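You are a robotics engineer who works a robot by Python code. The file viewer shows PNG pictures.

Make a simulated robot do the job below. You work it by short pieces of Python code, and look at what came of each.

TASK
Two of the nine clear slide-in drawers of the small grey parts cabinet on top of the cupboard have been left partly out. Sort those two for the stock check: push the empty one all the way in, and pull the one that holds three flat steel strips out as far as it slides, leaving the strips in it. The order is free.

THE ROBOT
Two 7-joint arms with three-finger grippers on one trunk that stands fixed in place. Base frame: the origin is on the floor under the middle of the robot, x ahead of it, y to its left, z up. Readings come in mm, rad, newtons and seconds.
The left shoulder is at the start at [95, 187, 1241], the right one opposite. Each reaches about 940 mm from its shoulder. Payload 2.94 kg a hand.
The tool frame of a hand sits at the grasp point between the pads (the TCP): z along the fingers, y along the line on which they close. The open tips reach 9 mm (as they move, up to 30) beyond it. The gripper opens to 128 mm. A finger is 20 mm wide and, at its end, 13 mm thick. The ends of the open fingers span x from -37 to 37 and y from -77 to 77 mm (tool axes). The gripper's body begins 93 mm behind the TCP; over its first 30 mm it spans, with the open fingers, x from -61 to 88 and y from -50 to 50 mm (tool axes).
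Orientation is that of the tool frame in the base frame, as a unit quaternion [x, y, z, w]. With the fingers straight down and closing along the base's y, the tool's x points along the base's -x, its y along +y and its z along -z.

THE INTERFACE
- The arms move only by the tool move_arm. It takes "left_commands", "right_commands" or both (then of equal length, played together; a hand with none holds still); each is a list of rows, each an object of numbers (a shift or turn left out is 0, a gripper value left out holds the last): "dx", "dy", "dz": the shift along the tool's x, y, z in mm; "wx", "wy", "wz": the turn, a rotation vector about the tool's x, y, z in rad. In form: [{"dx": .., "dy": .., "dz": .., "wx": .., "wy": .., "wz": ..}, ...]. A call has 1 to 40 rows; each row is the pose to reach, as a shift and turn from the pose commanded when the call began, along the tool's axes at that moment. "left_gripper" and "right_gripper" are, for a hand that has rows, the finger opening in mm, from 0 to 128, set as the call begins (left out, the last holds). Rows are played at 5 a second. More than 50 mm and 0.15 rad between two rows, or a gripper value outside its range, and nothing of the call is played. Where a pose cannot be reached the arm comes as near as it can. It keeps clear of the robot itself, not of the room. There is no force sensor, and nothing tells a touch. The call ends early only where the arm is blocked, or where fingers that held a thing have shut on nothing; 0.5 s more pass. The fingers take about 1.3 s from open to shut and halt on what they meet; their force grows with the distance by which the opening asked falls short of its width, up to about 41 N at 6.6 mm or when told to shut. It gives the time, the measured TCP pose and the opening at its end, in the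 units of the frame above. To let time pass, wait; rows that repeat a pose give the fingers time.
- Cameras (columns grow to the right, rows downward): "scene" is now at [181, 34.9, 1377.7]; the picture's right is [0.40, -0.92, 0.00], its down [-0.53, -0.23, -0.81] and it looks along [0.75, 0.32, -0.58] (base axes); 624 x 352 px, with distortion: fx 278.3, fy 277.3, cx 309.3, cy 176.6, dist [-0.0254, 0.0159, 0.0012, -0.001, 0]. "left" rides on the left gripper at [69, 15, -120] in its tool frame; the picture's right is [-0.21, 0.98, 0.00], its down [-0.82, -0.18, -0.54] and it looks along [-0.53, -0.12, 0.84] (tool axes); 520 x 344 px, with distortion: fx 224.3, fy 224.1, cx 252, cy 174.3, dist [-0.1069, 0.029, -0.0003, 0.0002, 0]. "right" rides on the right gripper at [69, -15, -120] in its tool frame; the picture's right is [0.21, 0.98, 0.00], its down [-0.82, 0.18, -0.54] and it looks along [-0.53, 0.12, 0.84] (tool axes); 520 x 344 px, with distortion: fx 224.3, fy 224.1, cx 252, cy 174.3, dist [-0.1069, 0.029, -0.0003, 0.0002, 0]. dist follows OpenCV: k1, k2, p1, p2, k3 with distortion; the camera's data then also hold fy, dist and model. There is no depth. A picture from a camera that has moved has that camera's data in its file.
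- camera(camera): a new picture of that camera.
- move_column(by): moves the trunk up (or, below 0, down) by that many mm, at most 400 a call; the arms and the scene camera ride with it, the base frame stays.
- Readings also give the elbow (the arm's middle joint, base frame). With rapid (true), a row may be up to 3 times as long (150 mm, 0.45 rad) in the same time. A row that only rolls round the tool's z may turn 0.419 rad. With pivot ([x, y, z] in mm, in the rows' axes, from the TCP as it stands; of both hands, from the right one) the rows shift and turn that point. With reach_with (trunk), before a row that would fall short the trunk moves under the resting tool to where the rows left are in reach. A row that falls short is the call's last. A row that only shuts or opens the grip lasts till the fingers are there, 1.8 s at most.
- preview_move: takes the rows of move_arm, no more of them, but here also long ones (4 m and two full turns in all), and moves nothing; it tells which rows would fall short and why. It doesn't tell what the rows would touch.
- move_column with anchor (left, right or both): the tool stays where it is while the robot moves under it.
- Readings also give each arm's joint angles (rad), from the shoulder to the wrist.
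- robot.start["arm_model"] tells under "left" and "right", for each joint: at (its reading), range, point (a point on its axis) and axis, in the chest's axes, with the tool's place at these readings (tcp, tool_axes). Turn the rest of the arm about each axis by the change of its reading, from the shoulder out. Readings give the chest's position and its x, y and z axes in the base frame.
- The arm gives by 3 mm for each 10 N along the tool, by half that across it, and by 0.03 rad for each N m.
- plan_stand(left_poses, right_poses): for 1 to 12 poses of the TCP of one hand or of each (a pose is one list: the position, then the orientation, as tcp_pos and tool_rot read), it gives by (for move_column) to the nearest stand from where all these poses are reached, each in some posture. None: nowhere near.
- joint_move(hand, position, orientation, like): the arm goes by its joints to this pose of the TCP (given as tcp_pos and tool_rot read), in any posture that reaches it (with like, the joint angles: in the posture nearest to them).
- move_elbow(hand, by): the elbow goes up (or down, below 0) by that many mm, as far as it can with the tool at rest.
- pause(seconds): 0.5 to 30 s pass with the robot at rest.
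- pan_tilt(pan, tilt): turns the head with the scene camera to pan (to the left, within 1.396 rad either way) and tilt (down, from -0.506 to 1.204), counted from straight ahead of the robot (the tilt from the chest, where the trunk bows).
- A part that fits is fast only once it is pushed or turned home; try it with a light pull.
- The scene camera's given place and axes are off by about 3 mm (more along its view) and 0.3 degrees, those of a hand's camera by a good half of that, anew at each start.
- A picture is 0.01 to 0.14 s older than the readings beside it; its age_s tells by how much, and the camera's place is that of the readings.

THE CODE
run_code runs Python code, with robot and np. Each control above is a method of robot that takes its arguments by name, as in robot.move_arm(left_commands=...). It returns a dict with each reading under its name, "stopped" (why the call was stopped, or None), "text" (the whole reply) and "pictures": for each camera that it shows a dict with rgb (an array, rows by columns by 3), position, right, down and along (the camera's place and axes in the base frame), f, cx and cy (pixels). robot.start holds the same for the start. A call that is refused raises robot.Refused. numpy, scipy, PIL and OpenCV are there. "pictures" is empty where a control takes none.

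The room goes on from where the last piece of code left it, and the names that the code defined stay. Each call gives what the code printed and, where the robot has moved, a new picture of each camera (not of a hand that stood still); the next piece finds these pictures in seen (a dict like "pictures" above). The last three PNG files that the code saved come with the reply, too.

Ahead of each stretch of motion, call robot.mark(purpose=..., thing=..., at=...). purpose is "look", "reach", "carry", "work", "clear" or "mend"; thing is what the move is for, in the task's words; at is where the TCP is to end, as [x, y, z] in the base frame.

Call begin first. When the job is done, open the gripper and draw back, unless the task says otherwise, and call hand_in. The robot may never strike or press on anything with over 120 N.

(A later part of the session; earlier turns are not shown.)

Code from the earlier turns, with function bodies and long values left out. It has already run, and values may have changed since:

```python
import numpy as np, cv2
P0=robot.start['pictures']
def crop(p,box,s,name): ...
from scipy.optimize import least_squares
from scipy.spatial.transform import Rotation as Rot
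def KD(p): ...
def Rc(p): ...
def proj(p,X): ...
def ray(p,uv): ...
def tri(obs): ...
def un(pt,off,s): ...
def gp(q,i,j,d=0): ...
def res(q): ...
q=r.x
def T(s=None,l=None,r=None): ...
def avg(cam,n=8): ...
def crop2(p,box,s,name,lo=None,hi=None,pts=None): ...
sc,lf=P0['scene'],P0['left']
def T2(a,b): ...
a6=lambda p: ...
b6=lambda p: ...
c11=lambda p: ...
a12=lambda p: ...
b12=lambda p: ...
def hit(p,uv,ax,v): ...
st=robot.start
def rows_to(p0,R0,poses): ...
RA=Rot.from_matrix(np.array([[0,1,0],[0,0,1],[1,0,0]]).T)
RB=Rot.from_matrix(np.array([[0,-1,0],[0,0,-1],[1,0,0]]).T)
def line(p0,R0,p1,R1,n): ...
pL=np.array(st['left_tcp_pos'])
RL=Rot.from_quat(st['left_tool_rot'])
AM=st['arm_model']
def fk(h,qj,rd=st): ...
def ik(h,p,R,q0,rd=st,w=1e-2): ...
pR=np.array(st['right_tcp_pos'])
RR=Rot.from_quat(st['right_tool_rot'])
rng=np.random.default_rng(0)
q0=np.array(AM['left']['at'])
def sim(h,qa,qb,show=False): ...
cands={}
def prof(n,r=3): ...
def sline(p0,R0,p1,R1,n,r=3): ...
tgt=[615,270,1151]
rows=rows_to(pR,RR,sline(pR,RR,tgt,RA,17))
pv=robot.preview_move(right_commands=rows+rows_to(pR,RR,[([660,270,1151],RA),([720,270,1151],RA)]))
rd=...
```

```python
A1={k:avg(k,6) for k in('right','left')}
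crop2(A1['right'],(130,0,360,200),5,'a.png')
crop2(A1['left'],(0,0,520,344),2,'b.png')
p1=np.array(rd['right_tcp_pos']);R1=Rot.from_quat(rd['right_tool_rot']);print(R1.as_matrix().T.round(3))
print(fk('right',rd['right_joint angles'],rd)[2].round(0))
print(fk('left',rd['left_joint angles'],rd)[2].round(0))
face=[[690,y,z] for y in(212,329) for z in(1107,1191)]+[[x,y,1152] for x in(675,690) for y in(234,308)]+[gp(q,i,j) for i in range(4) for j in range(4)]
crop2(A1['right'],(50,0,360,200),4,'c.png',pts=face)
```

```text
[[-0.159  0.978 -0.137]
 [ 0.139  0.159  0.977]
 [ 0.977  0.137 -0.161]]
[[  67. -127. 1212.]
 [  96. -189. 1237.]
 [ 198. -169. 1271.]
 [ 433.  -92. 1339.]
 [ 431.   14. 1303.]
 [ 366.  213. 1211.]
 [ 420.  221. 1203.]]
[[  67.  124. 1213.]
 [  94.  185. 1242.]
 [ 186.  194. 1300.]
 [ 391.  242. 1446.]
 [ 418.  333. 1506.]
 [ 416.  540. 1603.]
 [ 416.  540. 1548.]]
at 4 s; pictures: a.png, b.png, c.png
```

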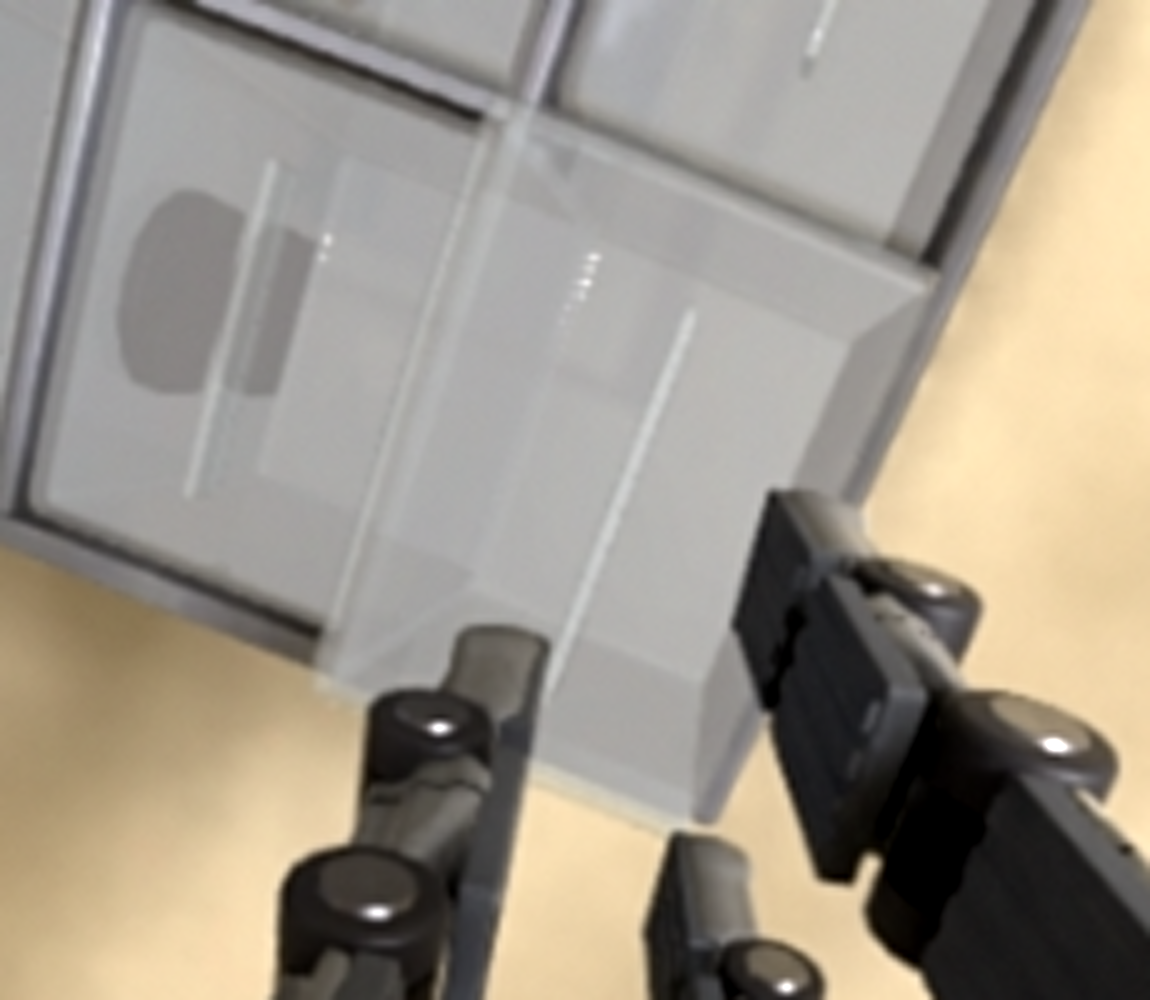

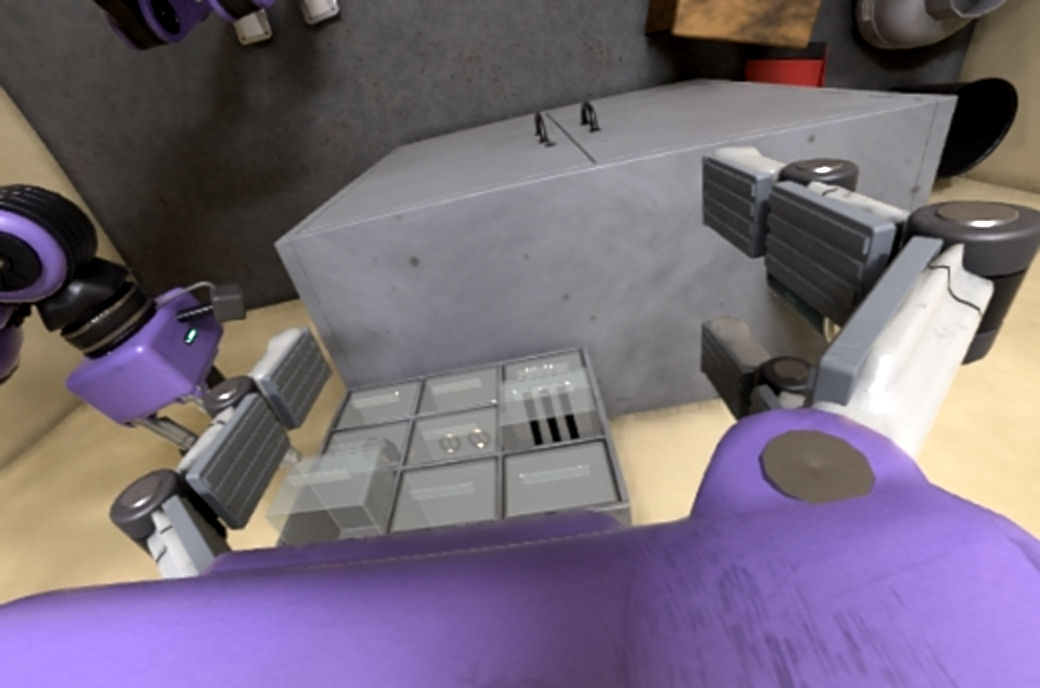

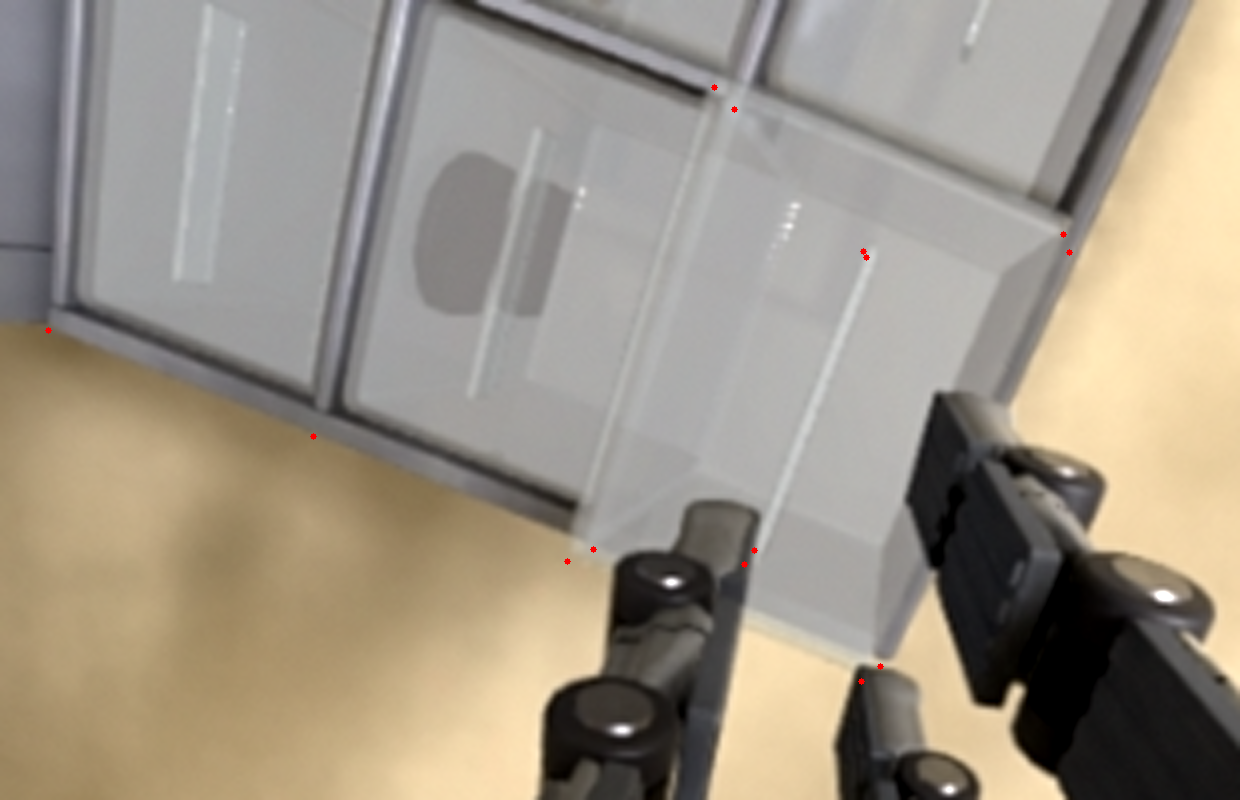

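```python
pr=A1['right']
def tool_ray(p,uv,pt,Rt):
    o,d=ray(p,uv);return Rt.inv().apply(o-pt),Rt.inv().apply(d)
for pt,x in(((772,492),37),((735,622),17),((675,835),-17),((645,920),-37),((548,640),10)):
    o,d=tool_ray(pr,un(pt,(130,0),5),p1,R1);print(x,(o+d*(x-o[0])/d[0]).round(1))
a5=lambda p:un(p,(130,0),5);c4=lambda p:un(p,(50,0),4)
r0=P0['right'];c6=lambda p:un(p,(260,160),6)
print('handle l',tri([(pr,a5((692,308))),(lf,b6((320,447))),(sc,b12((295,520)))]))
print('face tl',tri([(pr,a5((935,275))),(lf,b6((362,553))),(sc,a6((597,280)))]))
print('face tr',tri([(pr,a5((692,835))),(lf,b6((75,590))),(sc,a6((905,323))),(r0,c6((232,458)))]))
print('face br',tri([(pr,a5((312,685))),(lf,b6((160,420))),(sc,a6((897,548))),(r0,c6((190,275)))]))
print('grid 2,2',tri([(pr,a5((520,118))),(lf,b6((475,447))),(sc,a6((652,468)))]))
print('grid 3,0',tri([(pr,c4((58,312))),(lf,b6((320,210))),(sc,a6((932,930)))]))
# candidate ways in
qr=np.array(rd['right_joint angles'])
for yaw,tilt in((0,0),(8,0),(8,9),(15,9)):
    R=Rot.from_euler('z',yaw,degrees=True)*Rot.from_euler('y',tilt,degrees=True)*RA
    ps=line(p1,R1,[645,268,1153],R,4)+[([x,268,1153],R) for x in(670,695,720)]
    print(yaw,tilt,robot.preview_move(right_commands=rows_to(p1,R1,ps))['text'])
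    qq=qr
    for p,R_ in ps[3::3]:
        qq,e=ik('right',np.array(p),R_,qq,rd,w=.5);print('  ',qq.round(2),fk('right',qq,rd)[2][[3,5]].round(0).tolist())
```

```text
37 [37.  13.8 30.8]
17 [17.  14.5 34.4]
-17 [-17.   13.8  29.3]
-37 [-37.   13.9  33.9]
10 [ 10.  -11.6  30.2]
handle l (array([ 674.41869412,  309.15816951, 1153.34671623]), [array([-0.7,  0.4]), array([-0.5,  1.6]), array([-1. ,  1.2])])
face tl (array([ 691.70692662,  329.71144118, 1190.9328019 ]), [array([-1.3,  2.9]), array([-0.1,  1.9]), array([-1.7,  1.7])])
face tr (array([ 690.15305796,  214.15764894, 1191.08822125]), [array([-2.1,  1.6]), array([-0.8,  1.1]), array([-1.8,  2. ]), array([0.3, 2.3])])
face br (array([ 691.39014825,  213.79230916, 1106.84581327]), [array([0.1, 1.5]), array([-0.6,  1.3]), array([-1.7,  2.7]), array([0. , 1.5])])
grid 2,2 (array([ 739.30456648,  335.64507037, 1100.12994861]), [array([-0.1,  1.4]), array([-0.2,  1.4]), array([-1.1,  1.4])])
grid 3,0 (array([739.51380001, 204.84837473, 903.22929322]), [array([-1.7,  1.7]), array([0.3, 1.1]), array([-1. ,  0.4])])
0 0 every row is in reach
   [ 2.29  0.15 -1.74  1.48 -2.82  1.71  0.45] [[425.0, -40.0, 1290.0], [407.0, 268.0, 1153.0]]
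   [ 2.26  0.14 -1.77  1.25 -2.85  1.5   0.41] [[428.0, -41.0, 1277.0], [482.0, 268.0, 1153.0]]
8 0 every row is in reach
   [ 2.32  0.23 -1.79  1.6  -2.86  1.6   0.5 ] [[432.0, -64.0, 1308.0], [409.0, 235.0, 1153.0]]
   [ 2.31  0.22 -1.85  1.38 -2.86  1.38  0.51] [[433.0, -63.0, 1303.0], [484.0, 235.0, 1153.0]]
8 9 every row is in reach
   [ 2.3   0.27 -1.67  1.61 -2.75  1.55  0.38] [[438.0, -80.0, 1307.0], [412.0, 235.0, 1190.0]]
   [ 2.27  0.27 -1.69  1.39 -2.77  1.34  0.32] [[441.0, -82.0, 1295.0], [487.0, 235.0, 1190.0]]
15 9 every row is in reach
   [ 2.29  0.35 -1.68  1.69 -2.81  1.44  0.38] [[444.0, -107.0, 1312.0], [418.0, 207.0, 1190.0]]
   [ 2.26  0.35 -1.7   1.46 -2.83  1.23  0.32] [[447.0, -109.0, 1300.0], [493.0, 207.0, 1190.0]]
at 4 s; pictures: scene
```

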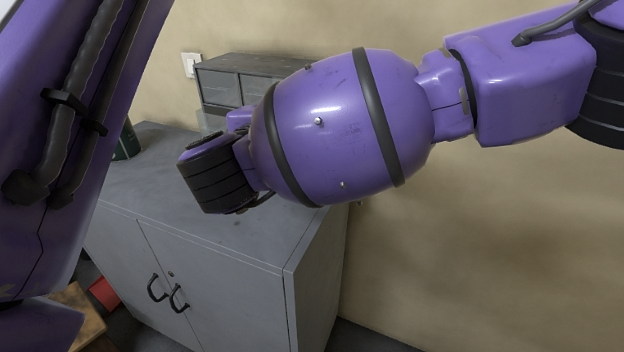

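```python
RP=Rot.from_euler('z',14,degrees=True)*Rot.from_euler('y',9,degrees=True)*RA
w=(R1.inv()*RP).as_rotvec();pa=np.array([632,268,1155.5])
ps=[(p1+(pa-p1)*s,R1*Rot.from_rotvec(w*s)) for s in(.15,.42,.74,1)]+[([x,268,1155.5],RP) for x in(640,647,653,659,665,671,677,683,688,692,694)]
rows=rows_to(p1,R1,ps)
pv=robot.preview_move(right_commands=rows);print(pv['text'])
if 'every row' in pv['text']:
    robot.mark(purpose='work',thing='the empty drawer',at=[694,268,1155.5])
    rd=robot.move_arm(right_commands=rows);print(rd['text'])
    A2={k:avg(k,6) for k in('right','left')}
    crop2(A2['right'],(60,0,460,260),3,'a.png');crop2(A2['left'],(110,160,330,290),5,'b.png')
```

```text
every row is in reach
time: 6.9
left_tcp_pos: [416.6, 541.7, 1363.7]
left_tool_rot: [-0.001, 1.0, 0.0, 0.0]
left_grip_width: 128.1
left_joint angles: [2.569, 0.634, 1.344, 1.274, 1.072, 2.009, 1.562]
left_elbow: [394.9, 245.6, 1449.8]
right_tcp_pos: [693.3, 268.4, 1153.5]
right_tool_rot: [0.469, 0.601, 0.508, 0.402]
right_grip_width: 23.8
right_joint angles: [2.356, 0.326, -1.791, 1.539, -2.744, 1.29, 0.426]
right_elbow: [436.7, -91.7, 1332.8]
right joints allow a turn about the tool's z of: [2.618, 0.0]
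trunk travel left (down, up): [-429.0, 118.0]
chest position: [50.2, -1.1, 1221.2]
chest axes: [[0.8953, 0.0, -0.4455], [0.0, 1.0, 0.0], [0.4455, 0.0, 0.8953]]
head pan, tilt: [0.408, 0.62]
at 7 s; pictures: scene, right, a.png, b.png
```

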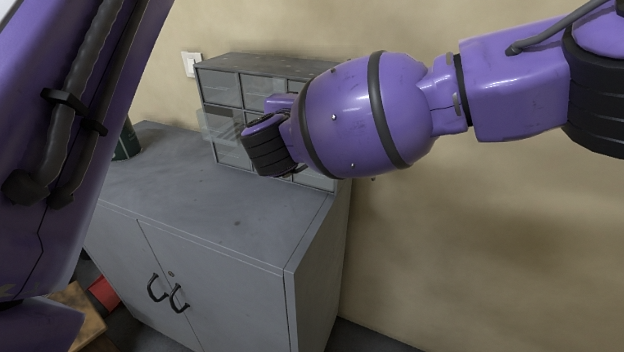

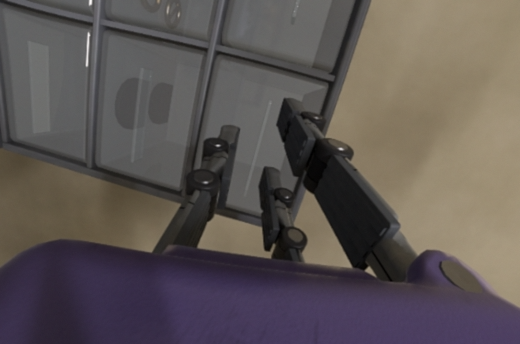

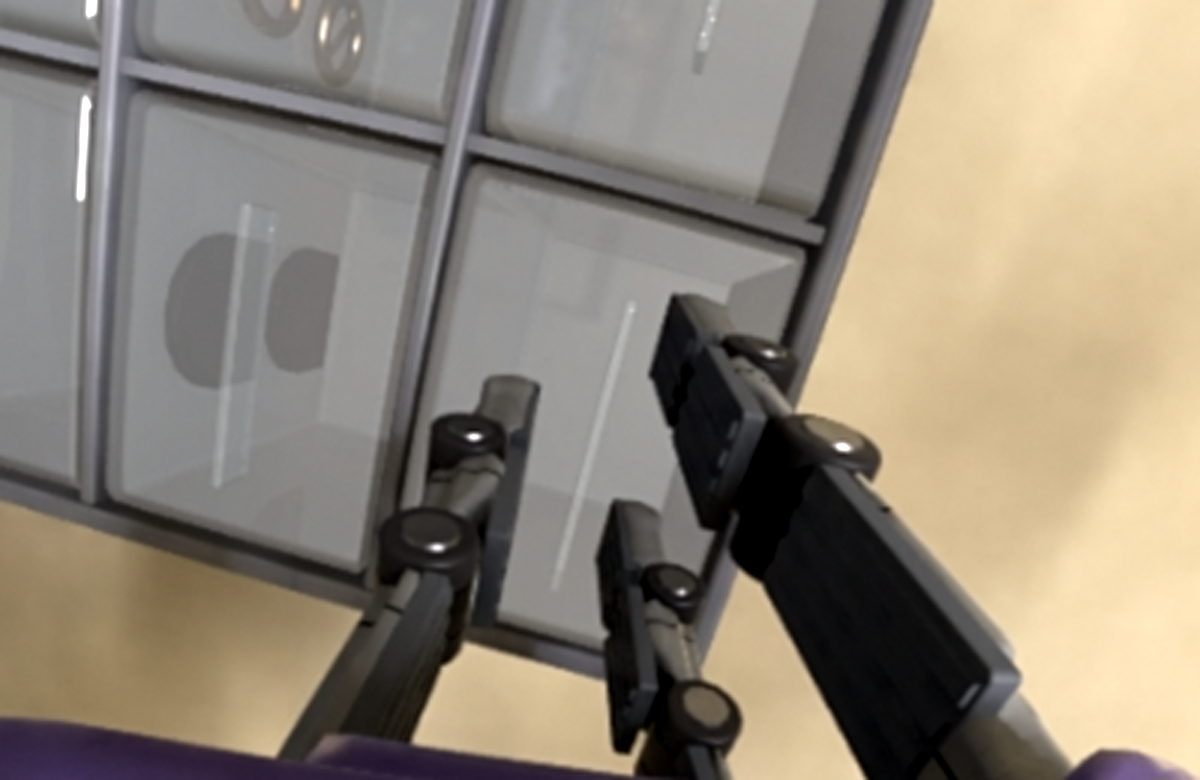

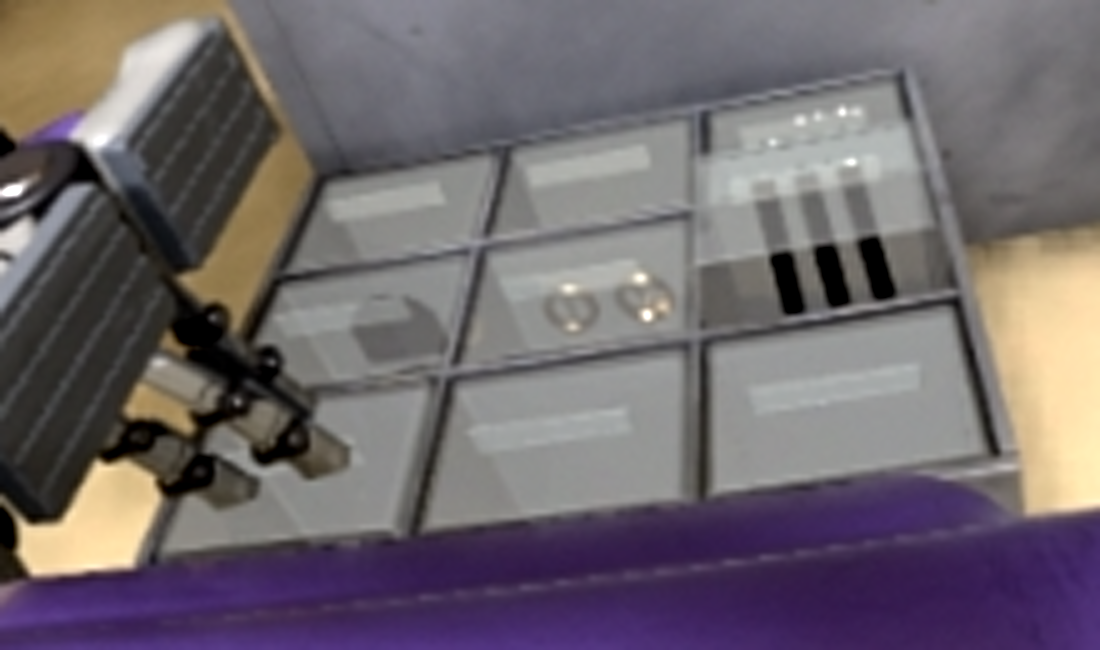

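```python
cR=np.array([694,268,1155.5])
robot.mark(purpose='work',thing='the empty drawer',at=[700.5,268,1155.5])
rd=robot.move_arm(right_commands=rows_to(cR,RP,[([x,268,1155.5],RP) for x in(696.5,699,700.5)]));cR=np.array([700.5,268,1155.5])
print(rd['right_tcp_pos'],rd['right_tool_rot'],rd['right_grip_width'],rd['stopped'],RP.as_quat().round(3))
A3={k:avg(k,6) for k in('right','left')}
crop2(A3['right'],(60,0,460,260),3,'a.png');crop2(A3['left'],(110,160,330,290),5,'b.png')
```

```text
[698.9, 269.1, 1154.8] [0.469, 0.601, 0.508, 0.402] 23.4 None [0.468 0.599 0.512 0.4  ]
at 8 s; pictures: scene, right, a.png, b.png
```

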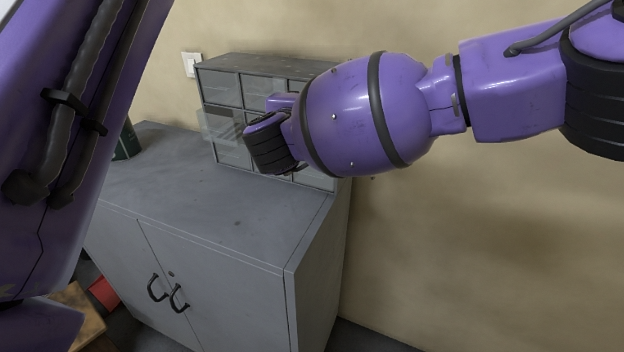

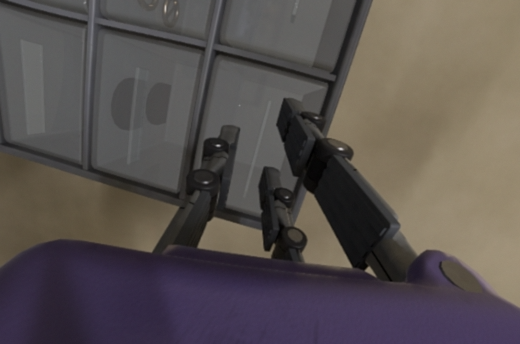

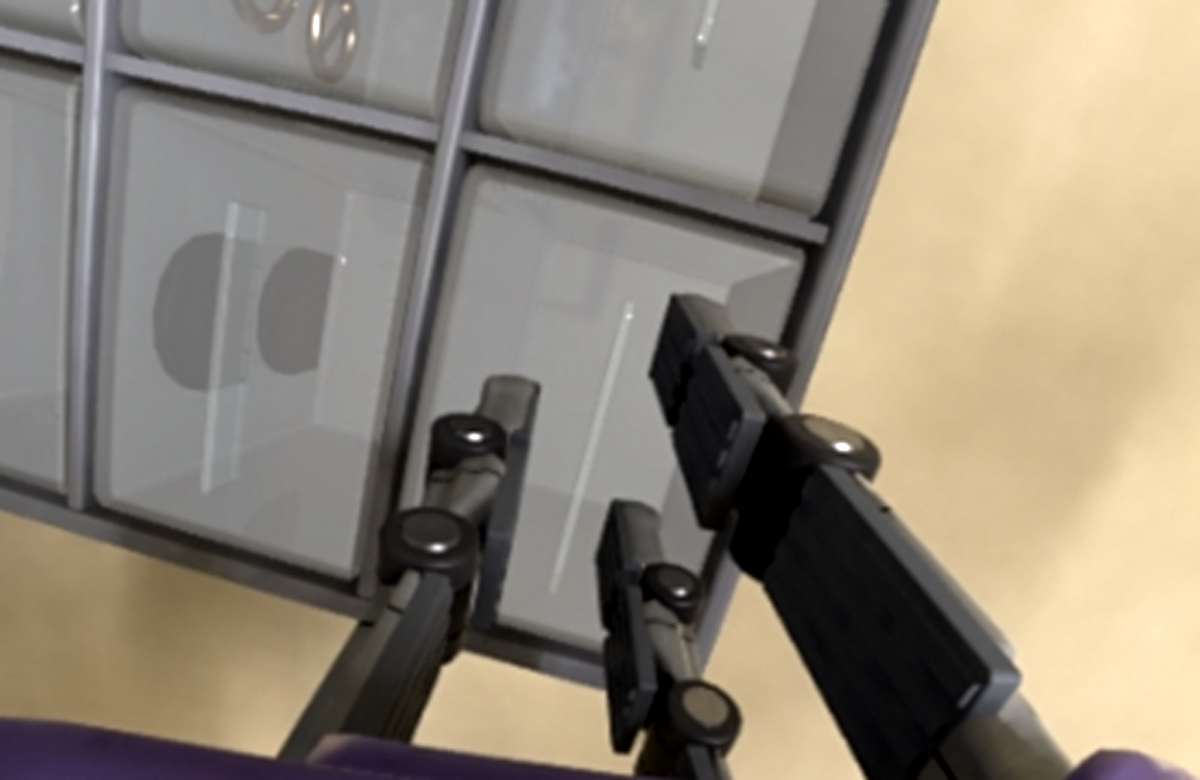

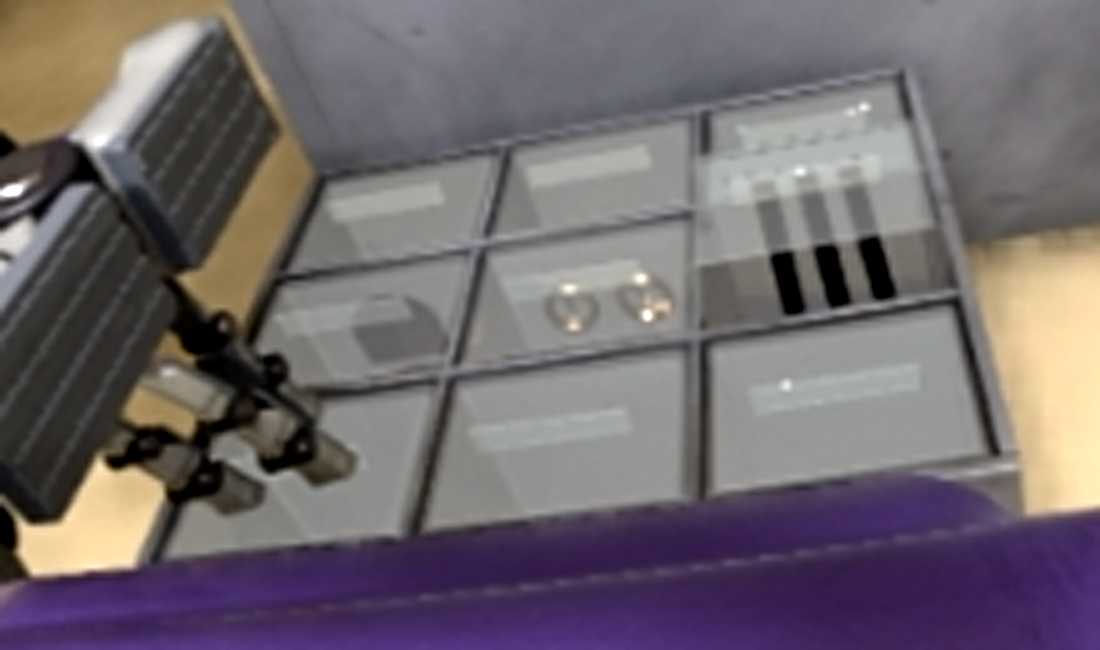

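```python
a3=lambda p:un(p,(60,0),3)
for nm,p,MR,TR in(('before',A2['right'],((246,205),(218,488)),((632,302),(556,590))),('now',A3['right'],((232,203),(207,493)),((630,303),(554,593)))):
    m=[hit(p,a3(u),0,722) for u in MR];t=[hit(p,a3(u),0,722) for u in TR]
    Lm=np.linalg.norm(m[0]-m[1]);Lt=np.linalg.norm(t[0]-t[1]);o=p['position'][0]
    print(nm,np.round(m,1).tolist(),np.round(t,1).tolist(),round(Lm,1),round(Lt,1),'TR x',round(o+(722-o)*Lm/Lt,1))
crop2(A3['left'],(165,215,225,275),16,'b.png')
```

```text
before [[722.0, 309.4, 1056.3], [722.0, 236.1, 1057.1]] [[722.0, 309.6, 1152.5], [722.0, 235.1, 1153.2]] 73.2 74.5 TR x 719.2
now [[722.0, 310.0, 1057.2], [722.0, 236.6, 1058.2]] [[722.0, 310.0, 1154.1], [722.0, 236.6, 1154.7]] 73.4 73.4 TR x 722.0
at 8 s; pictures: b.png
```

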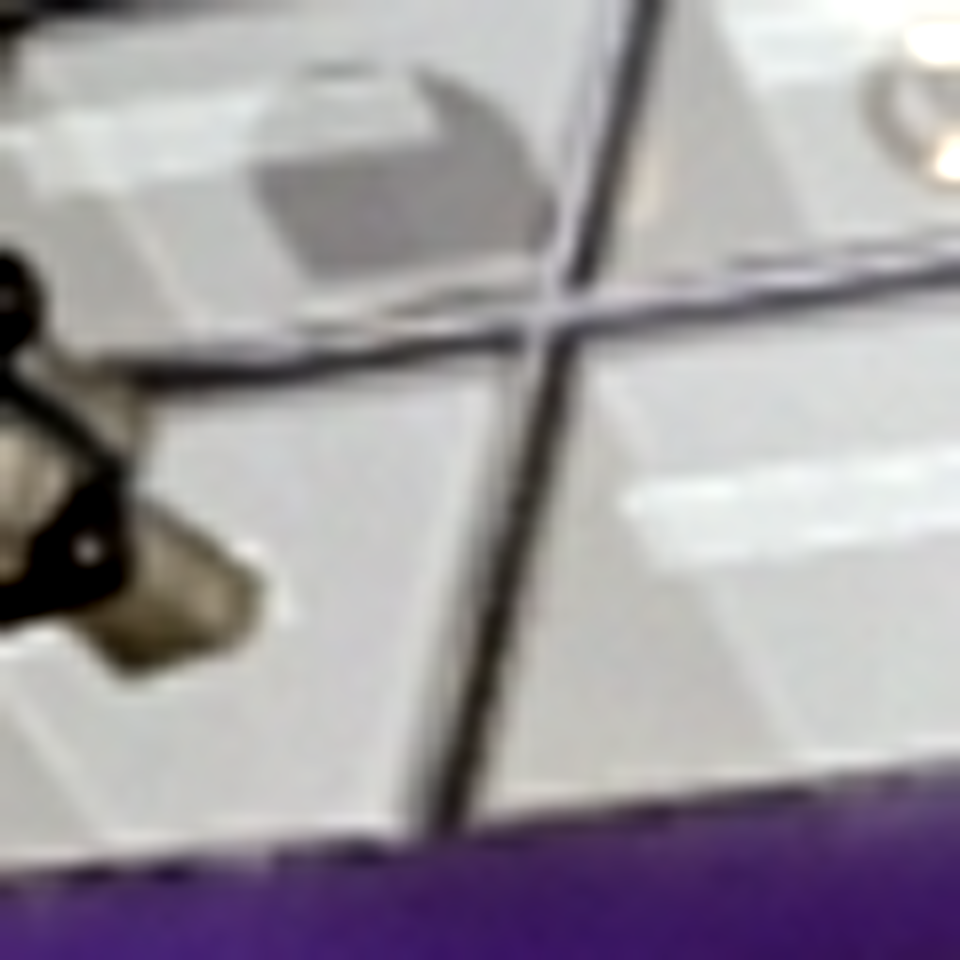

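```python
def ikj(h,p,R,q0,j,v,rd=st):
    lo,hi=np.array(AM[h]['range']).T
    def f(qj):
        a,b,_=fk(h,qj,rd);return np.r_[a-p,200*(R.inv()*b).as_rotvec(),200*(qj[j]-v)]
    r=least_squares(f,q0);return r.x,np.linalg.norm(r.fun),min((r.x-lo).min(),(hi-r.x).min())
print('front family B')
for x in(660,600,540):
    for v in(.35,.5,.65,.8):
        qq,e,m=ikj('left',np.array([x,530,1056]),RB,np.array([2.13,.68,2.48,1.87,2.86,1.92,2.38]),1,v)
        print(x,qq.round(2),round(e,1),'margin',round(m,2),fk('left',qq)[2][3].round(0))
for nm,R in(('A1',RA),('A2',RA),('B1',RB)):
    for v in(.1,.3,.5,.8,1.1,1.4):
        qq,e,m=ikj('left',np.array([615,530,1056]),R,cands['ML',nm],0,v)
        P=np.array([fk('left',q0+(qq-q0)*s)[0] for s in np.linspace(0,1,21)])
        print(nm,qq.round(2),round(e,1),'margin',round(m,2),fk('left',qq)[2][3].round(0),sim('left',q0,qq),'len',np.linalg.norm(np.diff(P,axis=0),axis=1).sum().round())
```

```text
front family B
660 [1.85 0.35 2.16 1.74 3.33 1.76 2.87] 0.0 margin -0.47 [ 455.  208. 1151.]
660 [2.02 0.5  2.36 1.73 3.09 1.78 2.62] 0.0 margin -0.23 [ 460.  239. 1223.]
660 [2.15 0.65 2.51 1.73 2.89 1.74 2.4 ] 0.0 margin -0.02 [ 450.  276. 1277.]
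660 [2.25 0.8  2.63 1.72 2.71 1.68 2.22] 0.0 margin -0.07 [ 430.  316. 1317.]
600 [1.8  0.35 2.16 1.89 3.38 1.93 2.93] 0.0 margin -0.52 [ 451.  214. 1133.]
600 [1.97 0.5  2.33 1.88 3.12 1.95 2.65] 0.0 margin -0.26 [ 459.  244. 1207.]
600 [2.11 0.65 2.46 1.87 2.9  1.93 2.42] 0.0 margin -0.04 [ 450.  281. 1265.]
600 [2.22 0.8  2.57 1.87 2.71 1.86 2.22] 0.0 margin -0.0 [ 430.  319. 1310.]
540 [1.7  0.35 2.14 2.01 3.5  2.08 3.04] 0.0 margin -0.64 [ 439.  225. 1099.]
540 [1.89 0.5  2.3  2.   3.2  2.13 2.73] 0.0 margin -0.34 [ 454.  254. 1177.]
540 [2.03 0.65 2.41 1.99 2.94 2.11 2.47] 0.0 margin -0.11 [ 450.  289. 1240.]
540 [2.16 0.8  2.5  1.99 2.71 2.05 2.24] 0.0 margin -0.04 [ 432.  326. 1291.]
A1 [ 0.1   1.02  0.42  1.82  0.79 -0.13 -1.3 ] 0.0 margin 0.69 [  41.  514. 1030.] (248, array([ 633.,  710., 1534.]), array([ 252.,  530., 1056.])) len 1119.0
A1 [ 0.3   0.71  0.62  1.84  1.21 -0.48 -2.01] 0.0 margin 0.68 [ 74. 442. 938.] (224, array([ 631.,  744., 1464.]), array([ 326.,  530., 1056.])) len 941.0
A1 [ 0.5   0.48  0.83  1.85  1.16 -0.78 -2.22] 0.0 margin 0.67 [130. 369. 891.] (213, array([ 634.,  749., 1429.]), array([ 366.,  530., 1056.])) len 849.0
A1 [ 0.8   0.26  1.13  1.86  1.02 -1.15 -2.45] 0.0 margin 0.55 [225. 282. 885.] (212, array([ 638.,  750., 1399.]), array([ 398.,  530., 1056.])) len 778.0
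A1 [ 1.1   0.17  1.44  1.86  0.86 -1.44 -2.66] 0.0 margin 0.34 [312. 226. 925.] (221, array([ 640.,  755., 1381.]), array([ 412.,  530., 1056.])) len 750.0
A1 [ 1.4   0.17  1.74  1.86  0.65 -1.67 -2.91] 0.0 margin 0.09 [385. 198. 996.] (233, array([ 640.,  766., 1366.]), array([ 415.,  530., 1056.])) len 745.0
A2 [ 0.1   1.02  0.42  1.83 -2.35  0.13  1.84] 0.0 margin 0.51 [  41.  514. 1030.] (257, array([ 677.,  600., 1588.]), array([ 204.,  432., 1056.])) len 1271.0
A2 [ 0.3   0.71  0.63  1.84 -1.93  0.48  1.13] 0.0 margin 0.68 [ 74. 442. 938.] (211, array([ 651.,  588., 1535.]), array([ 232.,  424., 1056.])) len 1115.0
A2 [ 0.5   0.48  0.83  1.85 -1.98  0.78  0.92] 0.0 margin 0.67 [130. 369. 891.] (187, array([ 642.,  571., 1501.]), array([ 250.,  413., 1056.])) len 1021.0
A2 [ 0.8   0.26  1.13  1.86 -2.12  1.15  0.69] 0.0 margin 0.66 [225. 282. 885.] (179, array([ 635.,  552., 1470.]), array([ 265.,  405., 1056.])) len 942.0
A2 [ 1.1   0.17  1.44  1.86 -2.28  1.44  0.48] 0.0 margin 0.57 [312. 226. 925.] (171, array([ 632.,  543., 1459.]), array([ 272.,  407., 1056.])) len 907.0
A2 [ 1.4   0.17  1.74  1.86 -2.49  1.67  0.23] 0.0 margin 0.34 [385. 198. 996.] (171, array([ 629.,  542., 1461.]), array([ 272.,  422., 1056.])) len 901.0
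B1 [ 0.1   1.02  0.42  1.83  0.79 -0.13  1.84] 0.0 margin 0.69 [  41.  514. 1030.] (248, array([ 633.,  710., 1534.]), array([ 251.,  530., 1056.])) len 1120.0
B1 [ 0.3   0.71  0.63  1.84  1.21 -0.48  1.13] 0.0 margin 0.68 [ 74. 442. 938.] (224, array([ 632.,  744., 1464.]), array([ 326.,  530., 1056.])) len 941.0
B1 [ 0.5   0.48  0.83  1.85  1.16 -0.78  0.92] 0.0 margin 0.67 [130. 369. 891.] (213, array([ 634.,  749., 1430.]), array([ 366.,  530., 1056.])) len 849.0
B1 [ 0.8   0.26  1.13  1.86  1.02 -1.15  0.69] 0.0 margin 0.66 [225. 282. 885.] (212, array([ 638.,  750., 1399.]), array([ 398.,  530., 1056.])) len 779.0
B1 [ 1.1   0.17  1.44  1.86  0.86 -1.44  0.48] 0.0 margin 0.57 [312. 226. 925.] (221, array([ 640.,  755., 1381.]), array([ 412.,  530., 1056.])) len 751.0
B1 [ 1.4   0.17  1.74  1.86  0.65 -1.67  0.23] 0.0 margin 0.34 [385. 198. 996.] (233, array([ 640.,  766., 1366.]), array([ 415.,  530., 1056.])) len 745.0
at 8 s; pictures: none, as the robot has not moved
```

```python
RQ=Rot.from_euler('z',32,degrees=True)*Rot.from_euler('y',15,degrees=True)*RA
e=np.array([590,90,1165.]);c1=np.array([610,268,1155.5]);c2=np.array([595,215,1160.])
w=(RP.inv()*RQ).as_rotvec()
ps=[((1-s)**3*cR+3*(1-s)**2*s*c1+3*(1-s)*s*s*c2+s**3*e,RP*Rot.from_rotvec(w*(3*s*s-2*s**3))) for s in prof(11)]
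rows=rows_to(cR,RP,ps)
pv=robot.preview_move(right_commands=rows);print(pv['text'])
qq=np.array(rd['right_joint angles'])
for p,R_ in ps[::2]:
    qq,_=ik('right',p,R_,qq,rd,w=.5);print(p.round(),qq.round(2))
if 'every row' in pv['text']:
    robot.mark(purpose='clear',thing='the empty drawer',at=e.tolist())
    rd=robot.move_arm(right_commands=rows);print(rd['text']);cR=e
    A4={k:avg(k,6) for k in('scene','left')}
    crop2(A4['scene'],(180,40,380,210),6,'a.png');crop2(A4['left'],(110,160,330,290),5,'b.png')
qB,_,_=ikj('left',np.array([600,530,1057]),RB,cands['ML','B1'],0,.6);print(qB);sim('left',q0,qB,True)
```

```text
right hand would fall short: row 9, 10 (row 9: joint 5 at its end (1 is at the shoulder); short by 28.0 mm and 0.035 rad; another posture of the arm reaches the last pose; with reach_with the robot looks for a place from which the rows are in reach)
[ 691.  268. 1156.] [ 2.36  0.34 -1.79  1.56 -2.75  1.29  0.43]
[ 651.  260. 1156.] [ 2.38  0.38 -1.78  1.71 -2.75  1.36  0.46]
[ 619.  235. 1158.] [ 2.4   0.49 -1.78  1.91 -2.78  1.34  0.47]
[ 601.  192. 1160.] [ 2.4   0.67 -1.8   2.09 -2.83  1.25  0.46]
[ 592.  129. 1163.] [ 1.91  0.89 -1.29  2.25 -2.86  1.24 -0.05]
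[ 590.   90. 1165.] [ 1.88  1.02 -1.28  2.32 -2.86  1.17 -0.06]
[ 0.6         0.36012217  0.97358573  1.88649143  1.12274565 -0.96530854
  0.82904228]
     0.0 [ 417.  542. 1364.] wrist [ 417.  542. 1602.] elbow [ 392.  244. 1446.]
     0.1 [ 405.  617. 1331.] wrist [ 450.  539. 1551.] elbow [ 426.  246. 1385.]
     0.2 [ 388.  682. 1328.] wrist [ 475.  537. 1496.] elbow [ 448.  252. 1318.]
     0.3 [ 380.  727. 1349.] wrist [ 492.  536. 1437.] elbow [ 456.  260. 1247.]
     0.4 [ 393.  748. 1381.] wrist [ 499.  536. 1378.] elbow [ 451.  270. 1176.]
     0.5 [ 430.  746. 1406.] wrist [ 498.  536. 1318.] elbow [ 432.  281. 1106.]
     0.6 [ 487.  722. 1406.] wrist [ 488.  536. 1259.] elbow [ 398.  293. 1042.]
     0.7 [ 550.  683. 1369.] wrist [ 469.  535. 1202.] elbow [353. 305. 984.]
     0.8 [ 601.  634. 1293.] wrist [ 441.  535. 1148.] elbow [296. 315. 937.]
     0.9 [ 622.  582. 1184.] wrist [ 405.  533. 1099.] elbow [231. 323. 901.]
     1.0 [ 600.  530. 1057.] wrist [ 362.  530. 1057.] elbow [160. 328. 878.]
at 8 s; pictures: scene
```

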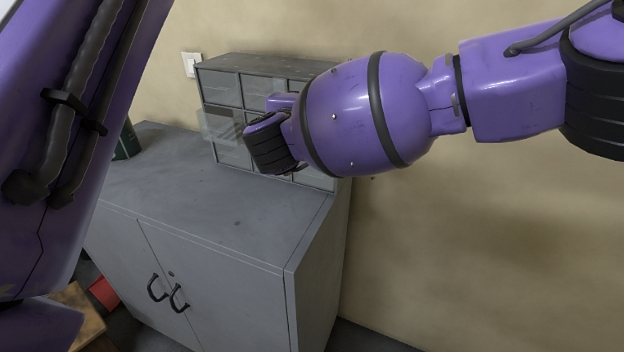

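```python
RQ=Rot.from_euler('z',14,degrees=True)*Rot.from_euler('y',35,degrees=True)*RA
e=np.array([610,50,1170.]);c1=np.array([610,268,1155.5]);c2=np.array([610,215,1162.])
w=(RP.inv()*RQ).as_rotvec()
ps=[((1-s)**3*cR+3*(1-s)**2*s*c1+3*(1-s)*s*s*c2+s**3*e,RP*Rot.from_rotvec(w*(3*s*s-2*s**3))) for s in prof(12)]
rows=rows_to(cR,RP,ps)
pv=robot.preview_move(right_commands=rows);print(pv['text'])
qq=np.array(rd['right_joint angles'])
for p,R_ in ps[::2]:
    qq,_=ik('right',p,R_,qq,rd,w=.5);print(p.round(),qq.round(2))
if 'every row' in pv['text']:
    robot.mark(purpose='clear',thing='the empty drawer',at=e.tolist())
    rd=robot.move_arm(right_commands=rows);print(rd['text']);cR=e
    A4={k:avg(k,6) for k in('scene','left')}
    crop2(A4['scene'],(180,40,380,210),6,'a.png');crop2(A4['left'],(110,160,330,290),5,'b.png')
```

```text
every row is in reach
[ 692.  268. 1156.] [ 2.36  0.34 -1.79  1.55 -2.75  1.29  0.43]
[ 656.  261. 1156.] [ 2.38  0.36 -1.76  1.67 -2.69  1.36  0.43]
[ 630.  239. 1158.] [ 2.41  0.44 -1.72  1.79 -2.55  1.37  0.39]
[ 616.  198. 1161.] [ 2.44  0.57 -1.68  1.9  -2.4   1.34  0.32]
[ 611.  136. 1165.] [ 2.45  0.75 -1.66  2.02 -2.27  1.28  0.23]
[ 610.   66. 1169.] [ 2.44  0.95 -1.68  2.14 -2.23  1.22  0.15]
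time: 9.1
left_tcp_pos: [417.8, 542.8, 1363.6]
left_tool_rot: [-0.001, 1.0, 0.0, 0.0]
left_grip_width: 128.1
left_joint angles: [2.569, 0.634, 1.344, 1.272, 1.072, 2.011, 1.562]
left_elbow: [394.9, 245.6, 1449.8]
right_tcp_pos: [652.4, 258.8, 1155.1]
right_tool_rot: [0.479, 0.618, 0.492, 0.385]
right_grip_width: 23.7
right_joint angles: [2.381, 0.374, -1.745, 1.693, -2.674, 1.37, 0.414]
right_elbow: [436.0, -104.9, 1346.3]
right joints allow a turn about the tool's z of: [2.793, 0.0]
trunk travel left (down, up): [-429.0, 118.0]
chest position: [49.6, -0.4, 1219.9]
chest axes: [[0.8951, -0.0002, -0.446], [0.0, 1.0, -0.0004], [0.446, 0.0004, 0.8951]]
head pan, tilt: [0.408, 0.62]
stopped in row 5 (right hand): the arm was blocked (arm near the robot's body); the commanded pose is now the measured one
at 9 s; pictures: scene, right, a.png, b.png
```

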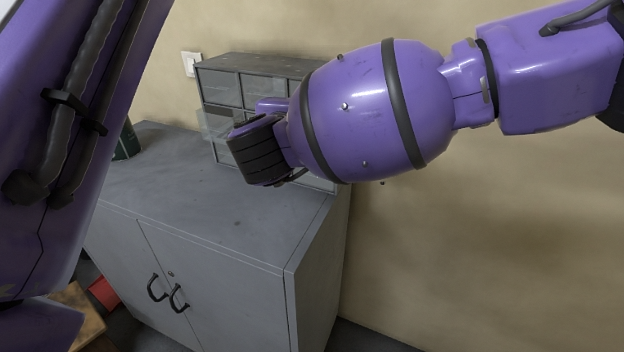

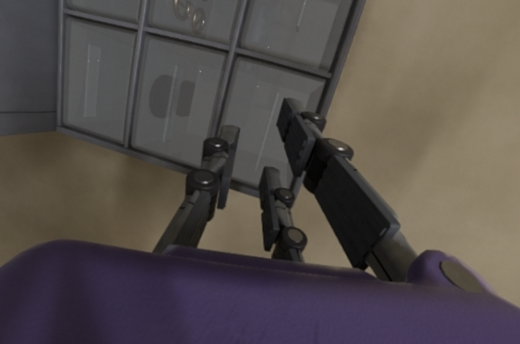

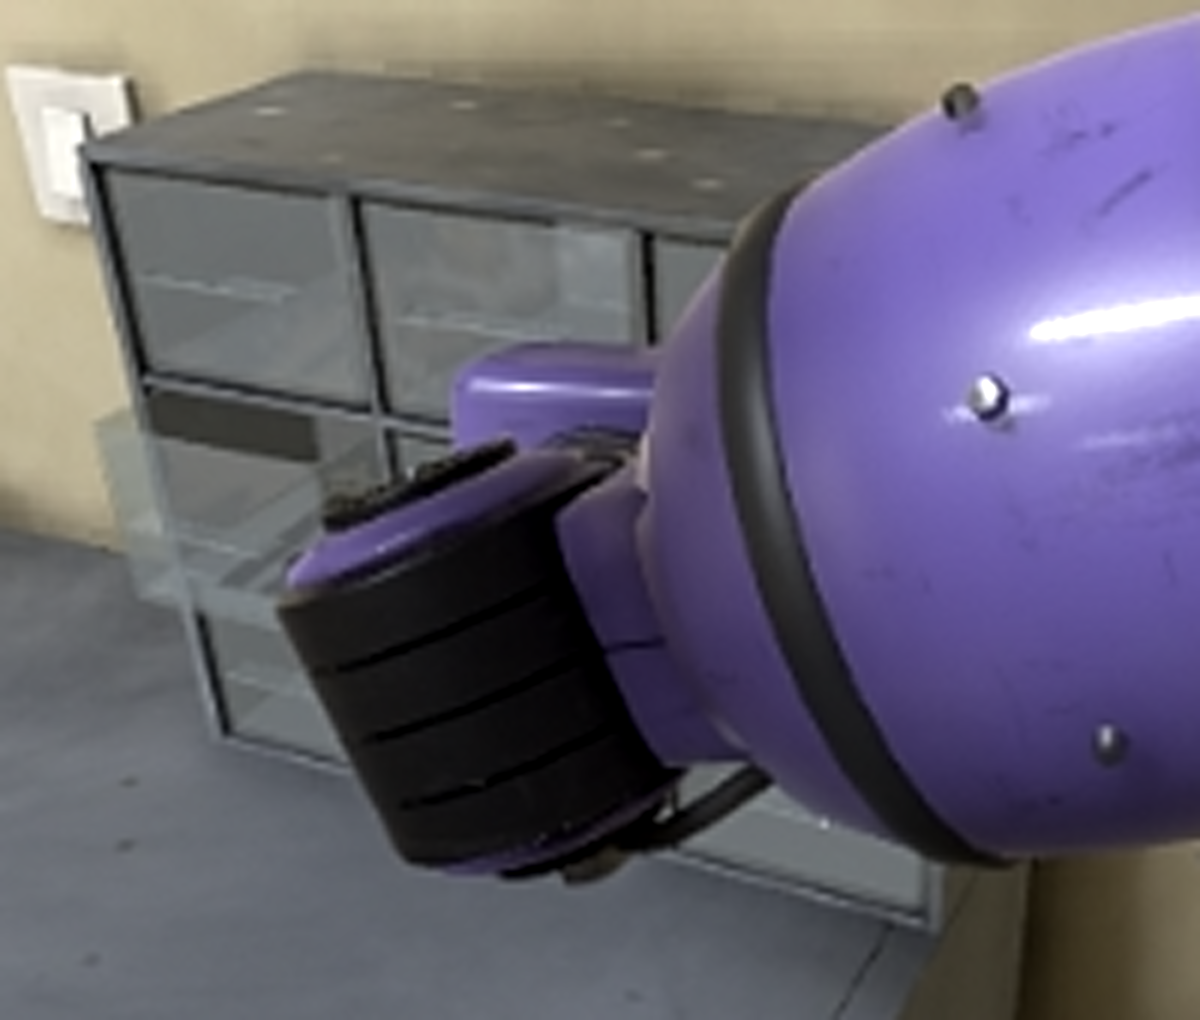

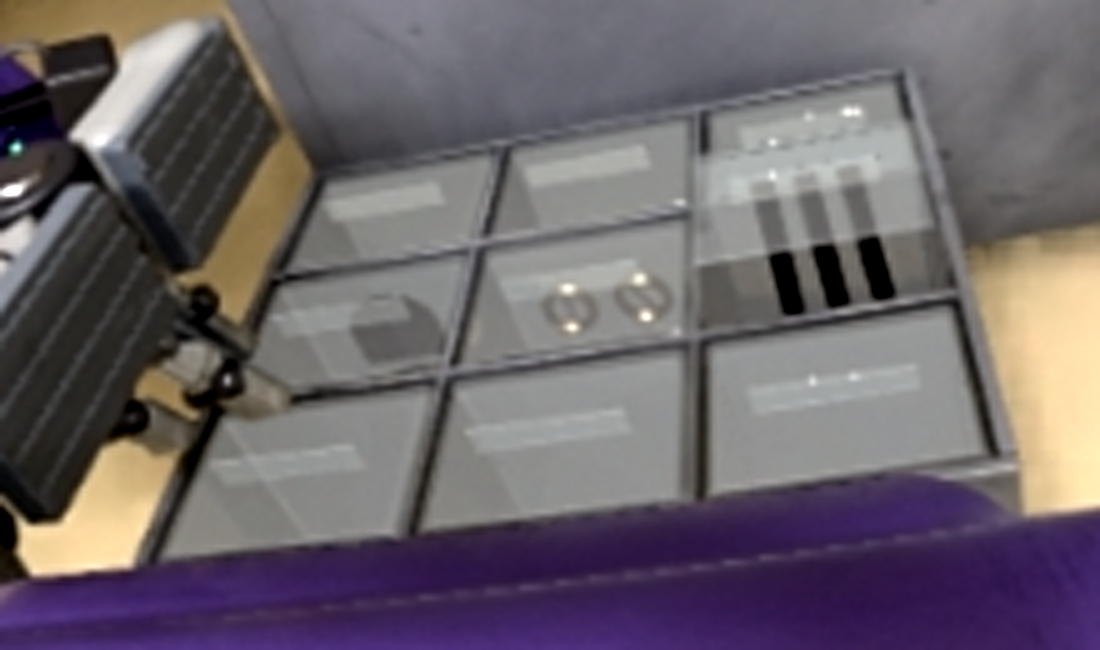

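```python
qr=np.array(rd['right_joint angles'])
e=np.array([600,50,1170.])
qe,_=ik('right',e,RQ,qr,rd,w=.5);print(qe.round(2))
tips=np.array([[x,y,31] for x in(-37,37) for y in(-25,25)])
for s in np.linspace(0,1,11):
    p,R_,pts=fk('right',qr+(qe-qr)*s,rd);t=p+R_.apply(tips);print(p.round(),t.max(0).round(),pts[[3,5]].round().tolist())
```

```text
[ 2.48  0.99 -1.71  2.2  -2.23  1.21  0.17]
[ 652.  258. 1155.] [ 696.  302. 1173.] [[436.0, -107.0, 1344.0], [427.0, 201.0, 1207.0]]
[ 655.  235. 1157.] [ 699.  280. 1174.] [[437.0, -128.0, 1353.0], [431.0, 181.0, 1219.0]]
[ 655.  213. 1160.] [ 700.  258. 1175.] [[437.0, -149.0, 1362.0], [434.0, 162.0, 1231.0]]
[ 654.  191. 1162.] [ 699.  236. 1175.] [[436.0, -171.0, 1370.0], [436.0, 142.0, 1242.0]]
[ 652.  169. 1164.] [ 697.  214. 1176.] [[433.0, -192.0, 1378.0], [436.0, 121.0, 1253.0]]
[ 647.  148. 1165.] [ 693.  193. 1176.] [[429.0, -214.0, 1385.0], [435.0, 101.0, 1264.0]]
[ 641.  127. 1167.] [ 687.  172. 1176.] [[424.0, -235.0, 1391.0], [433.0, 81.0, 1274.0]]
[ 633.  107. 1168.] [ 679.  152. 1176.] [[418.0, -256.0, 1397.0], [429.0, 61.0, 1283.0]]
[ 623.   87. 1169.] [ 670.  132. 1175.] [[410.0, -277.0, 1402.0], [424.0, 41.0, 1291.0]]
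[ 612.   68. 1170.] [ 660.  113. 1174.] [[401.0, -298.0, 1405.0], [418.0, 22.0, 1299.0]]
[ 600.   50. 1170.] [ 648.   96. 1173.] [[391.0, -318.0, 1408.0], [411.0, 3.0, 1307.0]]
at 9 s; pictures: none, as the robot has not moved
```

```python
cR=np.array(rd['right_tcp_pos']);Rn=Rot.from_quat(rd['right_tool_rot'])
e=np.array([625,60,1170.])
ps=sline(cR,Rn,e,RQ,12)
rows=rows_to(cR,Rn,ps)
pv=robot.preview_move(right_commands=rows);print(pv['text'])
if 'every row' in pv['text']:
    robot.mark(purpose='clear',thing='the empty drawer',at=e.tolist())
    rd=robot.move_arm(right_commands=rows);print(rd['text'])
    A4={k:avg(k,6) for k in('scene','left')}
    crop2(A4['scene'],(180,40,380,210),6,'a.png');crop2(A4['left'],(110,160,330,290),5,'b.png')
```

```text
every row is in reach
time: 11.9
left_tcp_pos: [417.2, 542.1, 1363.7]
left_tool_rot: [-0.001, 1.0, 0.0, 0.0]
left_grip_width: 128.1
left_joint angles: [2.569, 0.634, 1.344, 1.274, 1.072, 2.011, 1.562]
left_elbow: [394.9, 245.6, 1449.8]
right_tcp_pos: [624.2, 60.2, 1170.0]
right_tool_rot: [0.544, 0.7, 0.365, 0.284]
right_grip_width: 23.7
right_joint angles: [2.337, 0.97, -1.567, 2.117, -2.25, 1.251, 0.058]
right_elbow: [413.3, -318.7, 1374.5]
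right joints allow a turn about the tool's z of: [3.84, -0.175]
trunk travel left (down, up): [-429.0, 118.0]
chest position: [50.3, -0.8, 1221.4]
chest axes: [[0.8953, 0.0001, -0.4454], [0.0, 1.0, 0.0003], [0.4454, -0.0002, 0.8953]]
head pan, tilt: [0.408, 0.62]
at 12 s; pictures: scene, right, a.png, b.png
```

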